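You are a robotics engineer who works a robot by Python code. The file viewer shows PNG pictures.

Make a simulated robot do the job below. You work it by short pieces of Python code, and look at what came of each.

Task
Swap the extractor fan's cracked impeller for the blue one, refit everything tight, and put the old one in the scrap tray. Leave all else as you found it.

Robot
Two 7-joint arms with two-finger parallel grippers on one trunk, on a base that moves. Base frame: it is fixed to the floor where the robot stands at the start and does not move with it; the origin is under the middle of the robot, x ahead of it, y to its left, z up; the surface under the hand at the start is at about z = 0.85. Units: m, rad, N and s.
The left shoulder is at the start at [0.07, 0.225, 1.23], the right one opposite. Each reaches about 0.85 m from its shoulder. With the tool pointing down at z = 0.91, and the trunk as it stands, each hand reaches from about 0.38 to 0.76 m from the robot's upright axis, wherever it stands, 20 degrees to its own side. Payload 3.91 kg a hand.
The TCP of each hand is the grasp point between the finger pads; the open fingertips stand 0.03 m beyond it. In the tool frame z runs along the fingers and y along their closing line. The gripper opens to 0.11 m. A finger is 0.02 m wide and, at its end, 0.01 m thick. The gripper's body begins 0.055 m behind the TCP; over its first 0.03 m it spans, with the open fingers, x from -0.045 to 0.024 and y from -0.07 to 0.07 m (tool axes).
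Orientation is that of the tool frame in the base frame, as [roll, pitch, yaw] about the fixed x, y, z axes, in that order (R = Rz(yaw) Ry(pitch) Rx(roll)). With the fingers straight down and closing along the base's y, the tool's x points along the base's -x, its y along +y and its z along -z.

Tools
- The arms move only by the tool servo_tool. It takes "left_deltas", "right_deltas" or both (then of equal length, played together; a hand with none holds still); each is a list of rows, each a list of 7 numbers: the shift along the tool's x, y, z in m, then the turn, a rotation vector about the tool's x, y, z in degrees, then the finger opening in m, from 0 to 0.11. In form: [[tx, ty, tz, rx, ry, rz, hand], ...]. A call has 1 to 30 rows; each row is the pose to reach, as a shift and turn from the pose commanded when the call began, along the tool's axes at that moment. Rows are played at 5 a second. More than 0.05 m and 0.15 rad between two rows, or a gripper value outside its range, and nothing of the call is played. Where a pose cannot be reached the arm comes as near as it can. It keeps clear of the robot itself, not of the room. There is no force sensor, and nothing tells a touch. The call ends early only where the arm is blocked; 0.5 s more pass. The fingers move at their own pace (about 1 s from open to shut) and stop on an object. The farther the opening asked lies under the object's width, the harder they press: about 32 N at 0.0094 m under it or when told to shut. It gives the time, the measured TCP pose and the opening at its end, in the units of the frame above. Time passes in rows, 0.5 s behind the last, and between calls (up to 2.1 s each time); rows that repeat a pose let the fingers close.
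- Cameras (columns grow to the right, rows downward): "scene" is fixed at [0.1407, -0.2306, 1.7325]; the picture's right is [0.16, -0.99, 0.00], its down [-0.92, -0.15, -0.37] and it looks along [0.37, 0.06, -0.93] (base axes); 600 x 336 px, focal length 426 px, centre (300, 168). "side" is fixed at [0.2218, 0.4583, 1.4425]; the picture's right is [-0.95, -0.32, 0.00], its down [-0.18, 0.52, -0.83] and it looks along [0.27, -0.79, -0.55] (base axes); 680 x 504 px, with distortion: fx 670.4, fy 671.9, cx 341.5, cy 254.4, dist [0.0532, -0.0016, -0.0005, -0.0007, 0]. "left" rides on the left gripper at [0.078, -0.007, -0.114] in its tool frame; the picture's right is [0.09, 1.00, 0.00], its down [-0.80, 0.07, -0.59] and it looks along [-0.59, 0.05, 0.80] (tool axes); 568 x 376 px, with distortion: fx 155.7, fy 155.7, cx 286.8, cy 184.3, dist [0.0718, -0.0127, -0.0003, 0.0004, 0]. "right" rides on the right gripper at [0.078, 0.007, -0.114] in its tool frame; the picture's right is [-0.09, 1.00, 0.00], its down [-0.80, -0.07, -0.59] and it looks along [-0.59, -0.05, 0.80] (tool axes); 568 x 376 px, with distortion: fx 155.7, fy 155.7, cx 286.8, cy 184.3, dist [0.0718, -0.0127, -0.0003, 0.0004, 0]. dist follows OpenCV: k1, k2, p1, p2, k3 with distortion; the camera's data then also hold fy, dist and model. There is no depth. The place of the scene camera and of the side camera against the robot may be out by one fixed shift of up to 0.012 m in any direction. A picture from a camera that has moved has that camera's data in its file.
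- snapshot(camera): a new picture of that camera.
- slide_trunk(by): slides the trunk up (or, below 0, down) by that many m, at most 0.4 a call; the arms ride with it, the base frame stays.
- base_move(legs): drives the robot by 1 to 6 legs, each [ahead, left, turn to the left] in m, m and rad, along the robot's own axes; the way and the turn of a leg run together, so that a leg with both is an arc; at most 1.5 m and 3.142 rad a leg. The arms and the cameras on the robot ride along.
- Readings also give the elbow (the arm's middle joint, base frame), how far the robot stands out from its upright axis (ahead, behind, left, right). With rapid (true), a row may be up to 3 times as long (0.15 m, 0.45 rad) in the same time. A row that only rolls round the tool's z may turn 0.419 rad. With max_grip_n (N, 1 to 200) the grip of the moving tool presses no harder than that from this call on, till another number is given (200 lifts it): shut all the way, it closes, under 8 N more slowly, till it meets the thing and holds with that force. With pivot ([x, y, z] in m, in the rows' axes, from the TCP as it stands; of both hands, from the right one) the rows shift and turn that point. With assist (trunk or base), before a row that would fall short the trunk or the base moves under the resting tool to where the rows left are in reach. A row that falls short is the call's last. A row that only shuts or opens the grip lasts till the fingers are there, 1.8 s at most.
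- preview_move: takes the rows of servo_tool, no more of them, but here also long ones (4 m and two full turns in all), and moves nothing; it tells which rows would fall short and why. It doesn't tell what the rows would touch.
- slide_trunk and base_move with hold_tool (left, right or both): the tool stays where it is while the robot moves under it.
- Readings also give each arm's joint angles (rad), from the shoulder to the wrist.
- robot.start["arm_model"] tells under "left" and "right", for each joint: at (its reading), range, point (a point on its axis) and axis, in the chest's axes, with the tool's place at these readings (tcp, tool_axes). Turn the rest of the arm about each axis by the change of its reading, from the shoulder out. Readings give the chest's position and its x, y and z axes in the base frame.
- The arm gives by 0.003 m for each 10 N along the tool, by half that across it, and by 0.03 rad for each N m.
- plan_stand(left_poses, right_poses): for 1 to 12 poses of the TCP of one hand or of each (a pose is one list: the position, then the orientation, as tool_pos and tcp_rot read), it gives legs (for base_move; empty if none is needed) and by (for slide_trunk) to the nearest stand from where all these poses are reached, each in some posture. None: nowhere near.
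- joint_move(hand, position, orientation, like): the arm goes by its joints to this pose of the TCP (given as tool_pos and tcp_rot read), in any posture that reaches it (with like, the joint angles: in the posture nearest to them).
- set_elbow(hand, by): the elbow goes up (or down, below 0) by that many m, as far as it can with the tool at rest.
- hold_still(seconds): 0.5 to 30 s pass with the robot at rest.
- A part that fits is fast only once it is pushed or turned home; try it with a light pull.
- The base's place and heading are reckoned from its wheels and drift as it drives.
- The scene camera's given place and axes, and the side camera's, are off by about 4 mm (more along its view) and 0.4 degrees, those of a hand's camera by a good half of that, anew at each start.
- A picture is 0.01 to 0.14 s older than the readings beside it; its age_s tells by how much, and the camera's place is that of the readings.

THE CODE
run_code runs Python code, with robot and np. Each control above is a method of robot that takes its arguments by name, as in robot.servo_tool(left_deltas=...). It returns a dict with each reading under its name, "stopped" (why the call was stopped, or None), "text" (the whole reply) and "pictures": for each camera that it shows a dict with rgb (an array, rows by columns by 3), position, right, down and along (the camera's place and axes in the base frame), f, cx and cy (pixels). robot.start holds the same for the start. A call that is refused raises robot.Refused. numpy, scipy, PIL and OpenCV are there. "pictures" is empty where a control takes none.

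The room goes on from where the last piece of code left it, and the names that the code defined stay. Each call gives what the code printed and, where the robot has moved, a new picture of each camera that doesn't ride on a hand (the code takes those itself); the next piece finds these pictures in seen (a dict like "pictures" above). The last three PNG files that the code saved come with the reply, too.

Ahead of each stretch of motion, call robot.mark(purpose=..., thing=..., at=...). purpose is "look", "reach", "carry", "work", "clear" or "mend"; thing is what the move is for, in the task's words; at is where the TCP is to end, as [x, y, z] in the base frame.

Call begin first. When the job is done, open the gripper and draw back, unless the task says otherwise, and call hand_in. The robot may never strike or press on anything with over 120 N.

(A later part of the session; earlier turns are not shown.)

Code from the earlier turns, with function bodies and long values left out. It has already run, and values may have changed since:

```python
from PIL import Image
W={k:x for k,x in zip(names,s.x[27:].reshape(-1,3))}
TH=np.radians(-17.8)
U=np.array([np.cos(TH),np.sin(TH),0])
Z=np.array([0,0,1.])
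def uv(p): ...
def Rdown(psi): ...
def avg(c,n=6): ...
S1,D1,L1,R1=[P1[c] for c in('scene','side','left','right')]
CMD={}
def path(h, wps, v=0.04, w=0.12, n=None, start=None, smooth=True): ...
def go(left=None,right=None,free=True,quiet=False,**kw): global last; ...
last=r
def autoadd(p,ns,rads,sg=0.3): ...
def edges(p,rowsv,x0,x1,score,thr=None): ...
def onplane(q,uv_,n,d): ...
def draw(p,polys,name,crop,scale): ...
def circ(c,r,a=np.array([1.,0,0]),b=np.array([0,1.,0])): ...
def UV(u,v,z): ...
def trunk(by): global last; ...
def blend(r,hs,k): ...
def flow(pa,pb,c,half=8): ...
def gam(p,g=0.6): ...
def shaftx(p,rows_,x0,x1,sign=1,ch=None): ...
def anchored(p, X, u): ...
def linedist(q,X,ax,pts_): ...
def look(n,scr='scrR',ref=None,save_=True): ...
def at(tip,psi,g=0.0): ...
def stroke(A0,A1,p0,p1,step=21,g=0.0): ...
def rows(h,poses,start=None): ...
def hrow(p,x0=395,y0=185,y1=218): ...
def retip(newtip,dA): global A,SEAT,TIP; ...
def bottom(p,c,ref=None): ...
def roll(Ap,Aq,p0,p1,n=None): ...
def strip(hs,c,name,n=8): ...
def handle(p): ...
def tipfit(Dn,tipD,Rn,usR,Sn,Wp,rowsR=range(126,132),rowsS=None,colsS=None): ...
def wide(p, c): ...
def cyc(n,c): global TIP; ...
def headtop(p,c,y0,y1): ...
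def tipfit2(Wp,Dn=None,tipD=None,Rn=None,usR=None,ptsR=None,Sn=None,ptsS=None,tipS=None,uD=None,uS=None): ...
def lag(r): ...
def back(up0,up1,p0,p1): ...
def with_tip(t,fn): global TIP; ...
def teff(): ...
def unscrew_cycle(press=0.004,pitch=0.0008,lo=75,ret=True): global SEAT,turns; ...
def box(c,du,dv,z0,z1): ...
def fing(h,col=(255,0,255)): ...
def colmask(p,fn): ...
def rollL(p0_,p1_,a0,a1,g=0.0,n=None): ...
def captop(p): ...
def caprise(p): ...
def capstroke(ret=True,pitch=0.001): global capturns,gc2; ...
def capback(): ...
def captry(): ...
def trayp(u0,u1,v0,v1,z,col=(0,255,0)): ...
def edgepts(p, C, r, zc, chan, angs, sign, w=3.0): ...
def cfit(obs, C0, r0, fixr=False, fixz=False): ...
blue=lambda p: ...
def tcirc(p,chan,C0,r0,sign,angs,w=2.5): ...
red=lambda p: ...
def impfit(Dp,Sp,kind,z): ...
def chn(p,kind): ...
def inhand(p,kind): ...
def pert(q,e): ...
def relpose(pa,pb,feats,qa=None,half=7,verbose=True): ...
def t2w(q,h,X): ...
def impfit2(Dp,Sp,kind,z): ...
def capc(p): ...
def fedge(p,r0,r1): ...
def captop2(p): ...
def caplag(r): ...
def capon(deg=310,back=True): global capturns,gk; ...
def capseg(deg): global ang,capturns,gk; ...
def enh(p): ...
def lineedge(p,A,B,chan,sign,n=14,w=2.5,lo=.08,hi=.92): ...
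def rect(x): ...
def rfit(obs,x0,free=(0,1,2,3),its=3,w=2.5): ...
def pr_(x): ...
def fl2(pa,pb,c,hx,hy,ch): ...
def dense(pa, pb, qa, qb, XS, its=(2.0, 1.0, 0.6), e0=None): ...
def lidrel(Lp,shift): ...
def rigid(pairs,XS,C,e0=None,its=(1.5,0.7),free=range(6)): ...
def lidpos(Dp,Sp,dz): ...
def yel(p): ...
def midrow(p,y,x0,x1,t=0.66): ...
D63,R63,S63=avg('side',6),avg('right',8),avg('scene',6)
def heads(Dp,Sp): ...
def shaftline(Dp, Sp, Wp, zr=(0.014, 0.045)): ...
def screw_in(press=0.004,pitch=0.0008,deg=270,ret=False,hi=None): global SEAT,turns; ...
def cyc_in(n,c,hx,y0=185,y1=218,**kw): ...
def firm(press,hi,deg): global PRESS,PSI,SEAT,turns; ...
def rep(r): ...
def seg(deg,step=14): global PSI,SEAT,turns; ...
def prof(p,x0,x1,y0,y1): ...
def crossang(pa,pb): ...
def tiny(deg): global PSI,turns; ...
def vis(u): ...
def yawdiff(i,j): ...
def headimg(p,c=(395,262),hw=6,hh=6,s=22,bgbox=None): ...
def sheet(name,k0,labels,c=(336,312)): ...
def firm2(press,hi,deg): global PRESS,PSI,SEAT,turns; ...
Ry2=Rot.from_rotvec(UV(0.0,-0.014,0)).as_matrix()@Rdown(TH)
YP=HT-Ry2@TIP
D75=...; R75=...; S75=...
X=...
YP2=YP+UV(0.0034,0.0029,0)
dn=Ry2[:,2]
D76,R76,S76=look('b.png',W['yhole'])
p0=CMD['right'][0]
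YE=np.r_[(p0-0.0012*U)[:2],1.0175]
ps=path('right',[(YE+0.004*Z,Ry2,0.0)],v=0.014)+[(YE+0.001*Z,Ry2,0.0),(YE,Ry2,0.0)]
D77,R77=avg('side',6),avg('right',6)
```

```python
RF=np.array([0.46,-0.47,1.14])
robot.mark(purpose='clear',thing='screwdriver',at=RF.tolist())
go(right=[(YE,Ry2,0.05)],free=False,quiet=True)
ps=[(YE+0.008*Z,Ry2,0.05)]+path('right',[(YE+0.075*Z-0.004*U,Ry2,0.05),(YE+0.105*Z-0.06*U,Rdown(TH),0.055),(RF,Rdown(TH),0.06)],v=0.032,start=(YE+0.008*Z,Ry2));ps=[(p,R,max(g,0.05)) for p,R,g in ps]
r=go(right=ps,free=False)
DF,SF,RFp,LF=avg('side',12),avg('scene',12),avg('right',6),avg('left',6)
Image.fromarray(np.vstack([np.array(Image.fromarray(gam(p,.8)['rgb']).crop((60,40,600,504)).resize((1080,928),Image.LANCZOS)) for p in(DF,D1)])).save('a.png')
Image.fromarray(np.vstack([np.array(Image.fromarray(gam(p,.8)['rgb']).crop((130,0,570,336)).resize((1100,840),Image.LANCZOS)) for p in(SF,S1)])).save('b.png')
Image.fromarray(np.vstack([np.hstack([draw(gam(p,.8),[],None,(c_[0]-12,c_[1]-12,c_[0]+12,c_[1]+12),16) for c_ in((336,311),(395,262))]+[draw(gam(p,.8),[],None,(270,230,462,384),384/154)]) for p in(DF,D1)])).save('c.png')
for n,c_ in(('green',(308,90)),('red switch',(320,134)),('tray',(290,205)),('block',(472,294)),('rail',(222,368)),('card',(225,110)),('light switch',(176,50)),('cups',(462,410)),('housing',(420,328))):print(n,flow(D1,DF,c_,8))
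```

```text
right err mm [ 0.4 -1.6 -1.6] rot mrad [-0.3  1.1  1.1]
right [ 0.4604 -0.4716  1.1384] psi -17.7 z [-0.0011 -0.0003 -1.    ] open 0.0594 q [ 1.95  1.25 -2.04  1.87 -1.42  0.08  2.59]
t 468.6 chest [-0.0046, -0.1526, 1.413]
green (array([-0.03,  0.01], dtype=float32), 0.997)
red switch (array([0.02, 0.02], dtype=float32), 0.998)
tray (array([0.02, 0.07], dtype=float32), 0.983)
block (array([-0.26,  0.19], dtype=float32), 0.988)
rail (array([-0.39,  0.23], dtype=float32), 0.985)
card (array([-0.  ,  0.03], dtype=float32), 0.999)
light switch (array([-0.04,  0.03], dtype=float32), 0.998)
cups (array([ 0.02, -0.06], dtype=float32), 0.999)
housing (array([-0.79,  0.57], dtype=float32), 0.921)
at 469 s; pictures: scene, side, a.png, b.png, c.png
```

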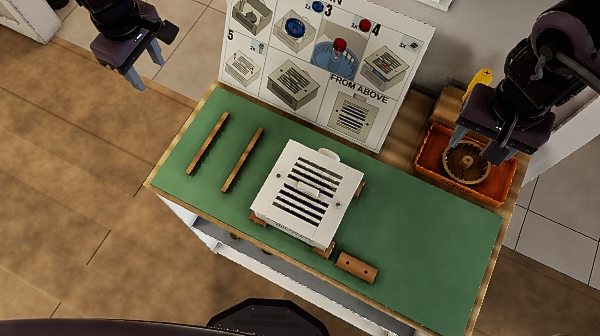

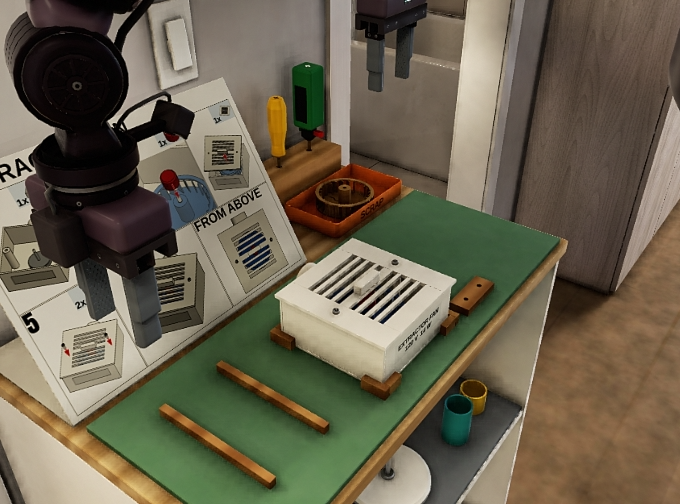

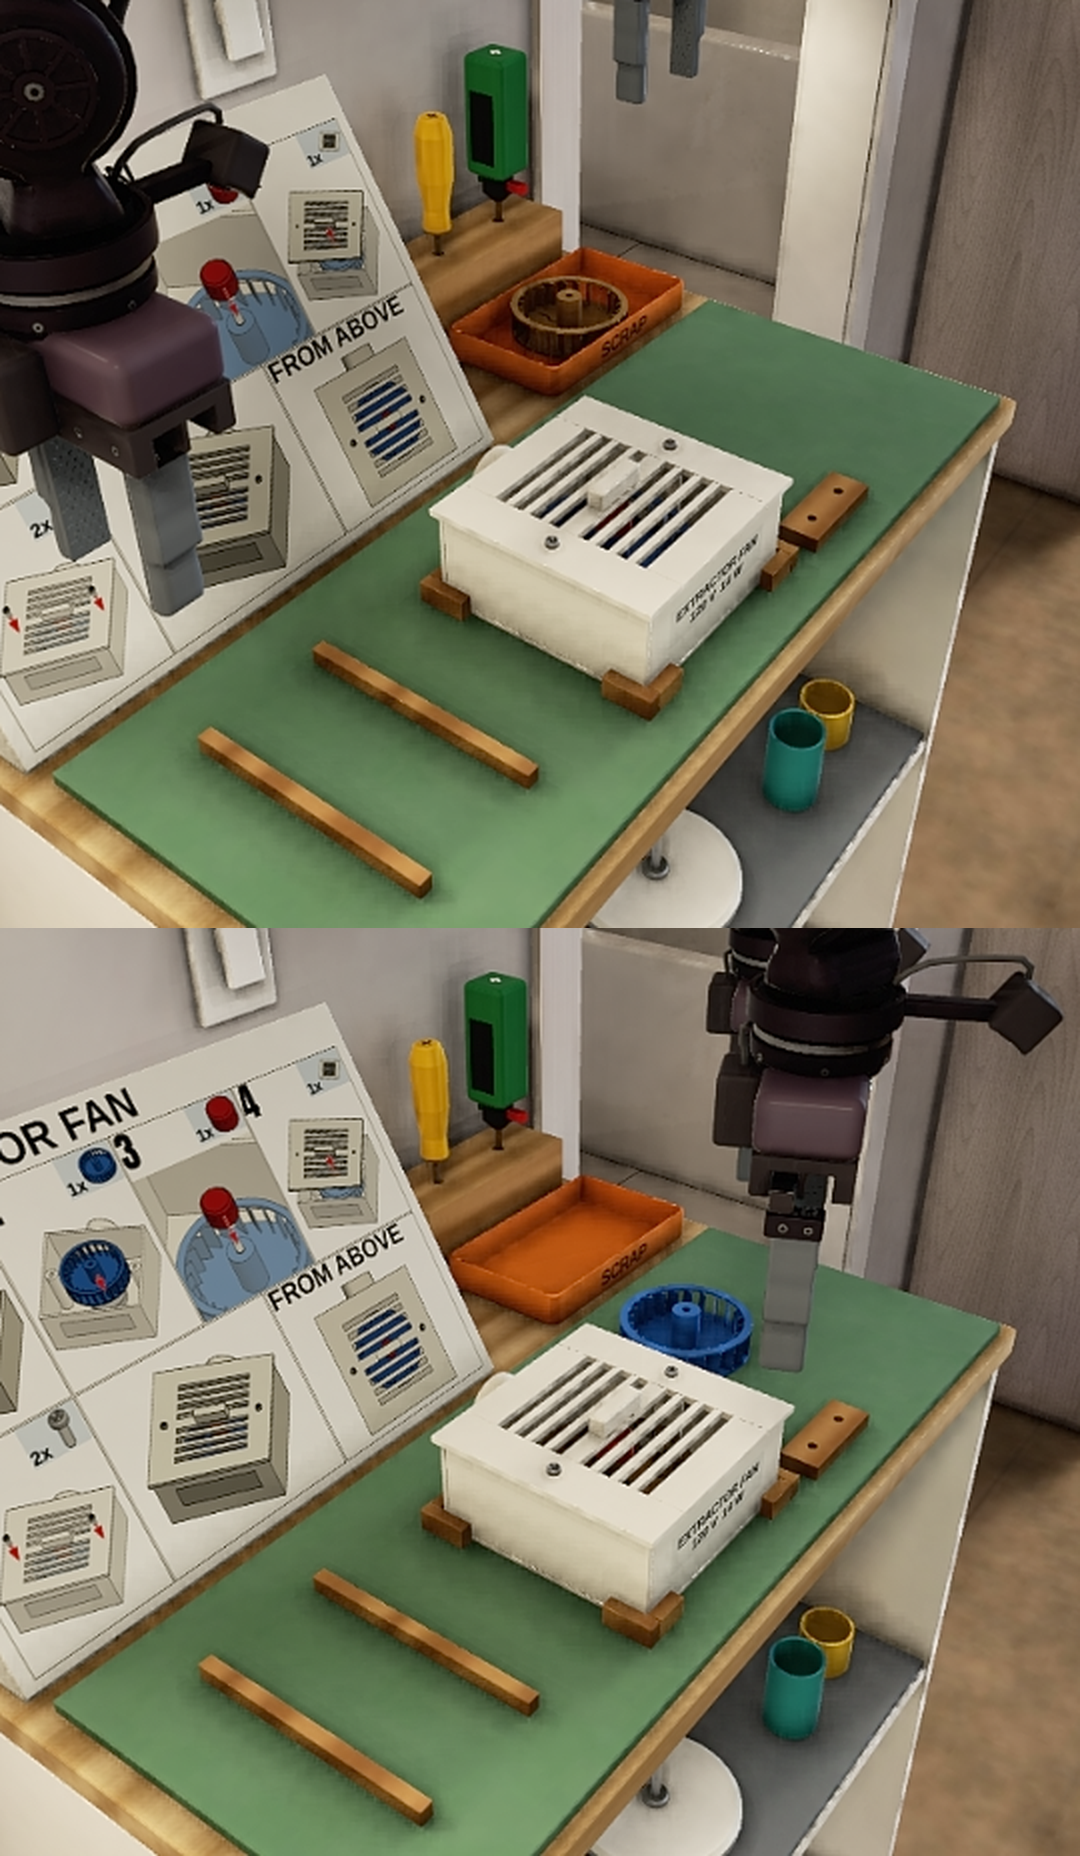

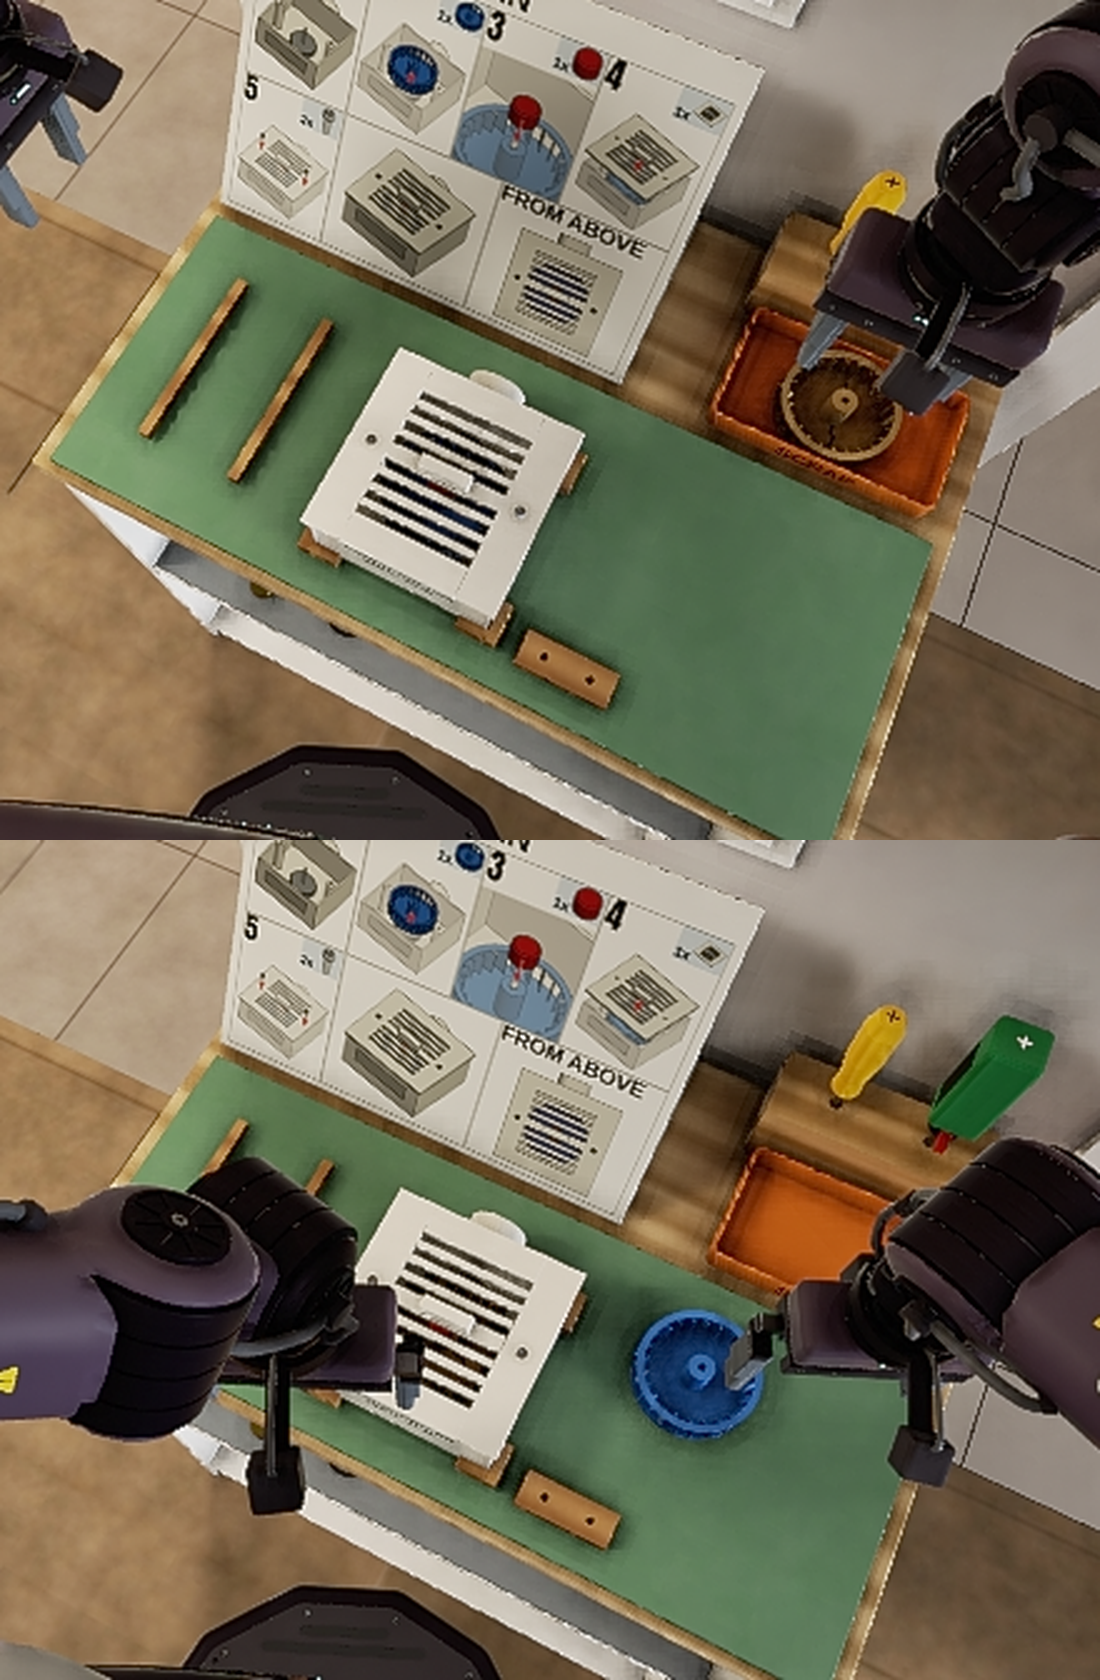

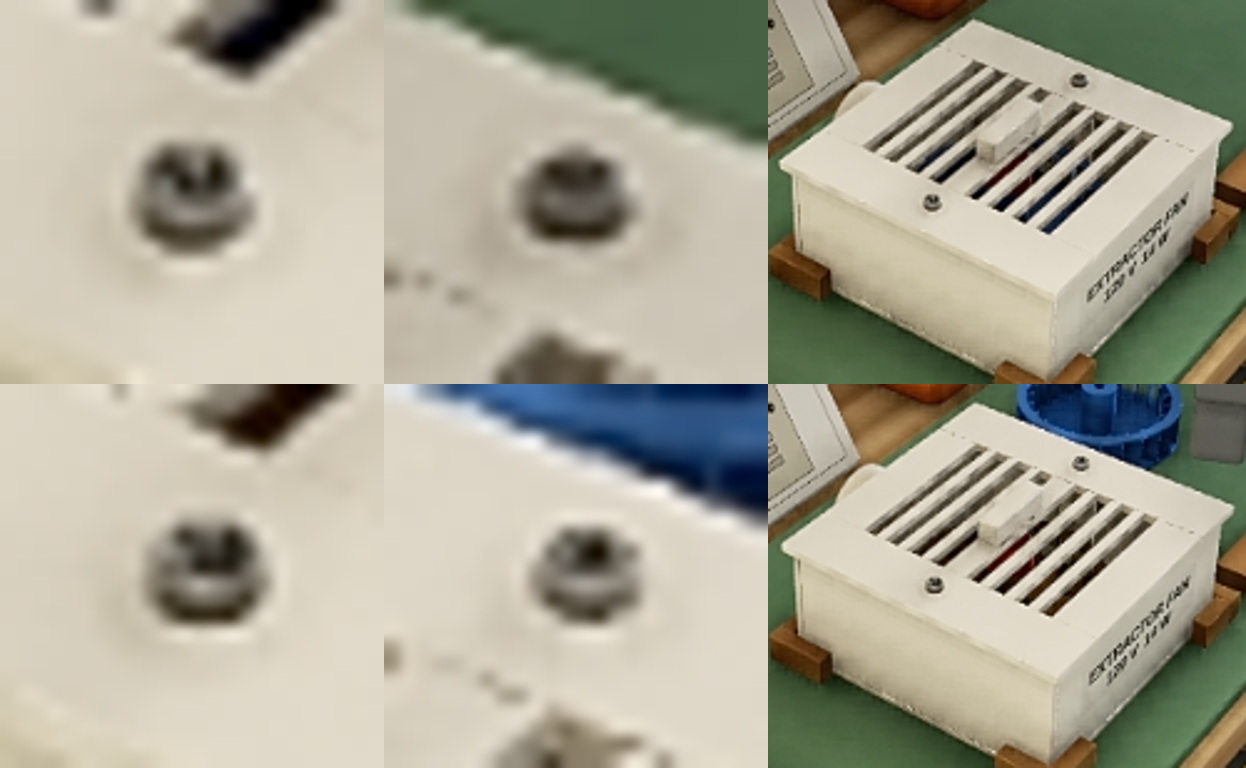

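```python
for n,c_,refs in(('left',(337,311),((322,288),(352,308),(334,298))),('right',(395,262),((400,274),(413,280),(390,274)))):
    h=fl2(D1,DF,c_,5,4,lambda p:p['f32'].sum(2));l_=np.mean([flow(D1,DF,x,5)[0] for x in refs],0);print(n,h,l_,'head lower than at first by mm',round(float(h[0][1]-l_[1])/0.63,2))
print(last['left_opening'],last['right_opening'],last['left_tool_pos'],last['right_tool_pos'])
```

```text
left (array([-1.06,  0.52], dtype=float32), 0.951) [-0.87    0.4667] head lower than at first by mm 0.08
right (array([-0.83,  0.45], dtype=float32), 0.942) [-0.6333  0.3033] head lower than at first by mm 0.23
0.0494 0.0594 [0.53, 0.0988, 1.1106] [0.4604, -0.4716, 1.1384]
at 469 s; pictures: none, as the robot has not moved
```

Request:
hand_in()

```text
Handed in.
```

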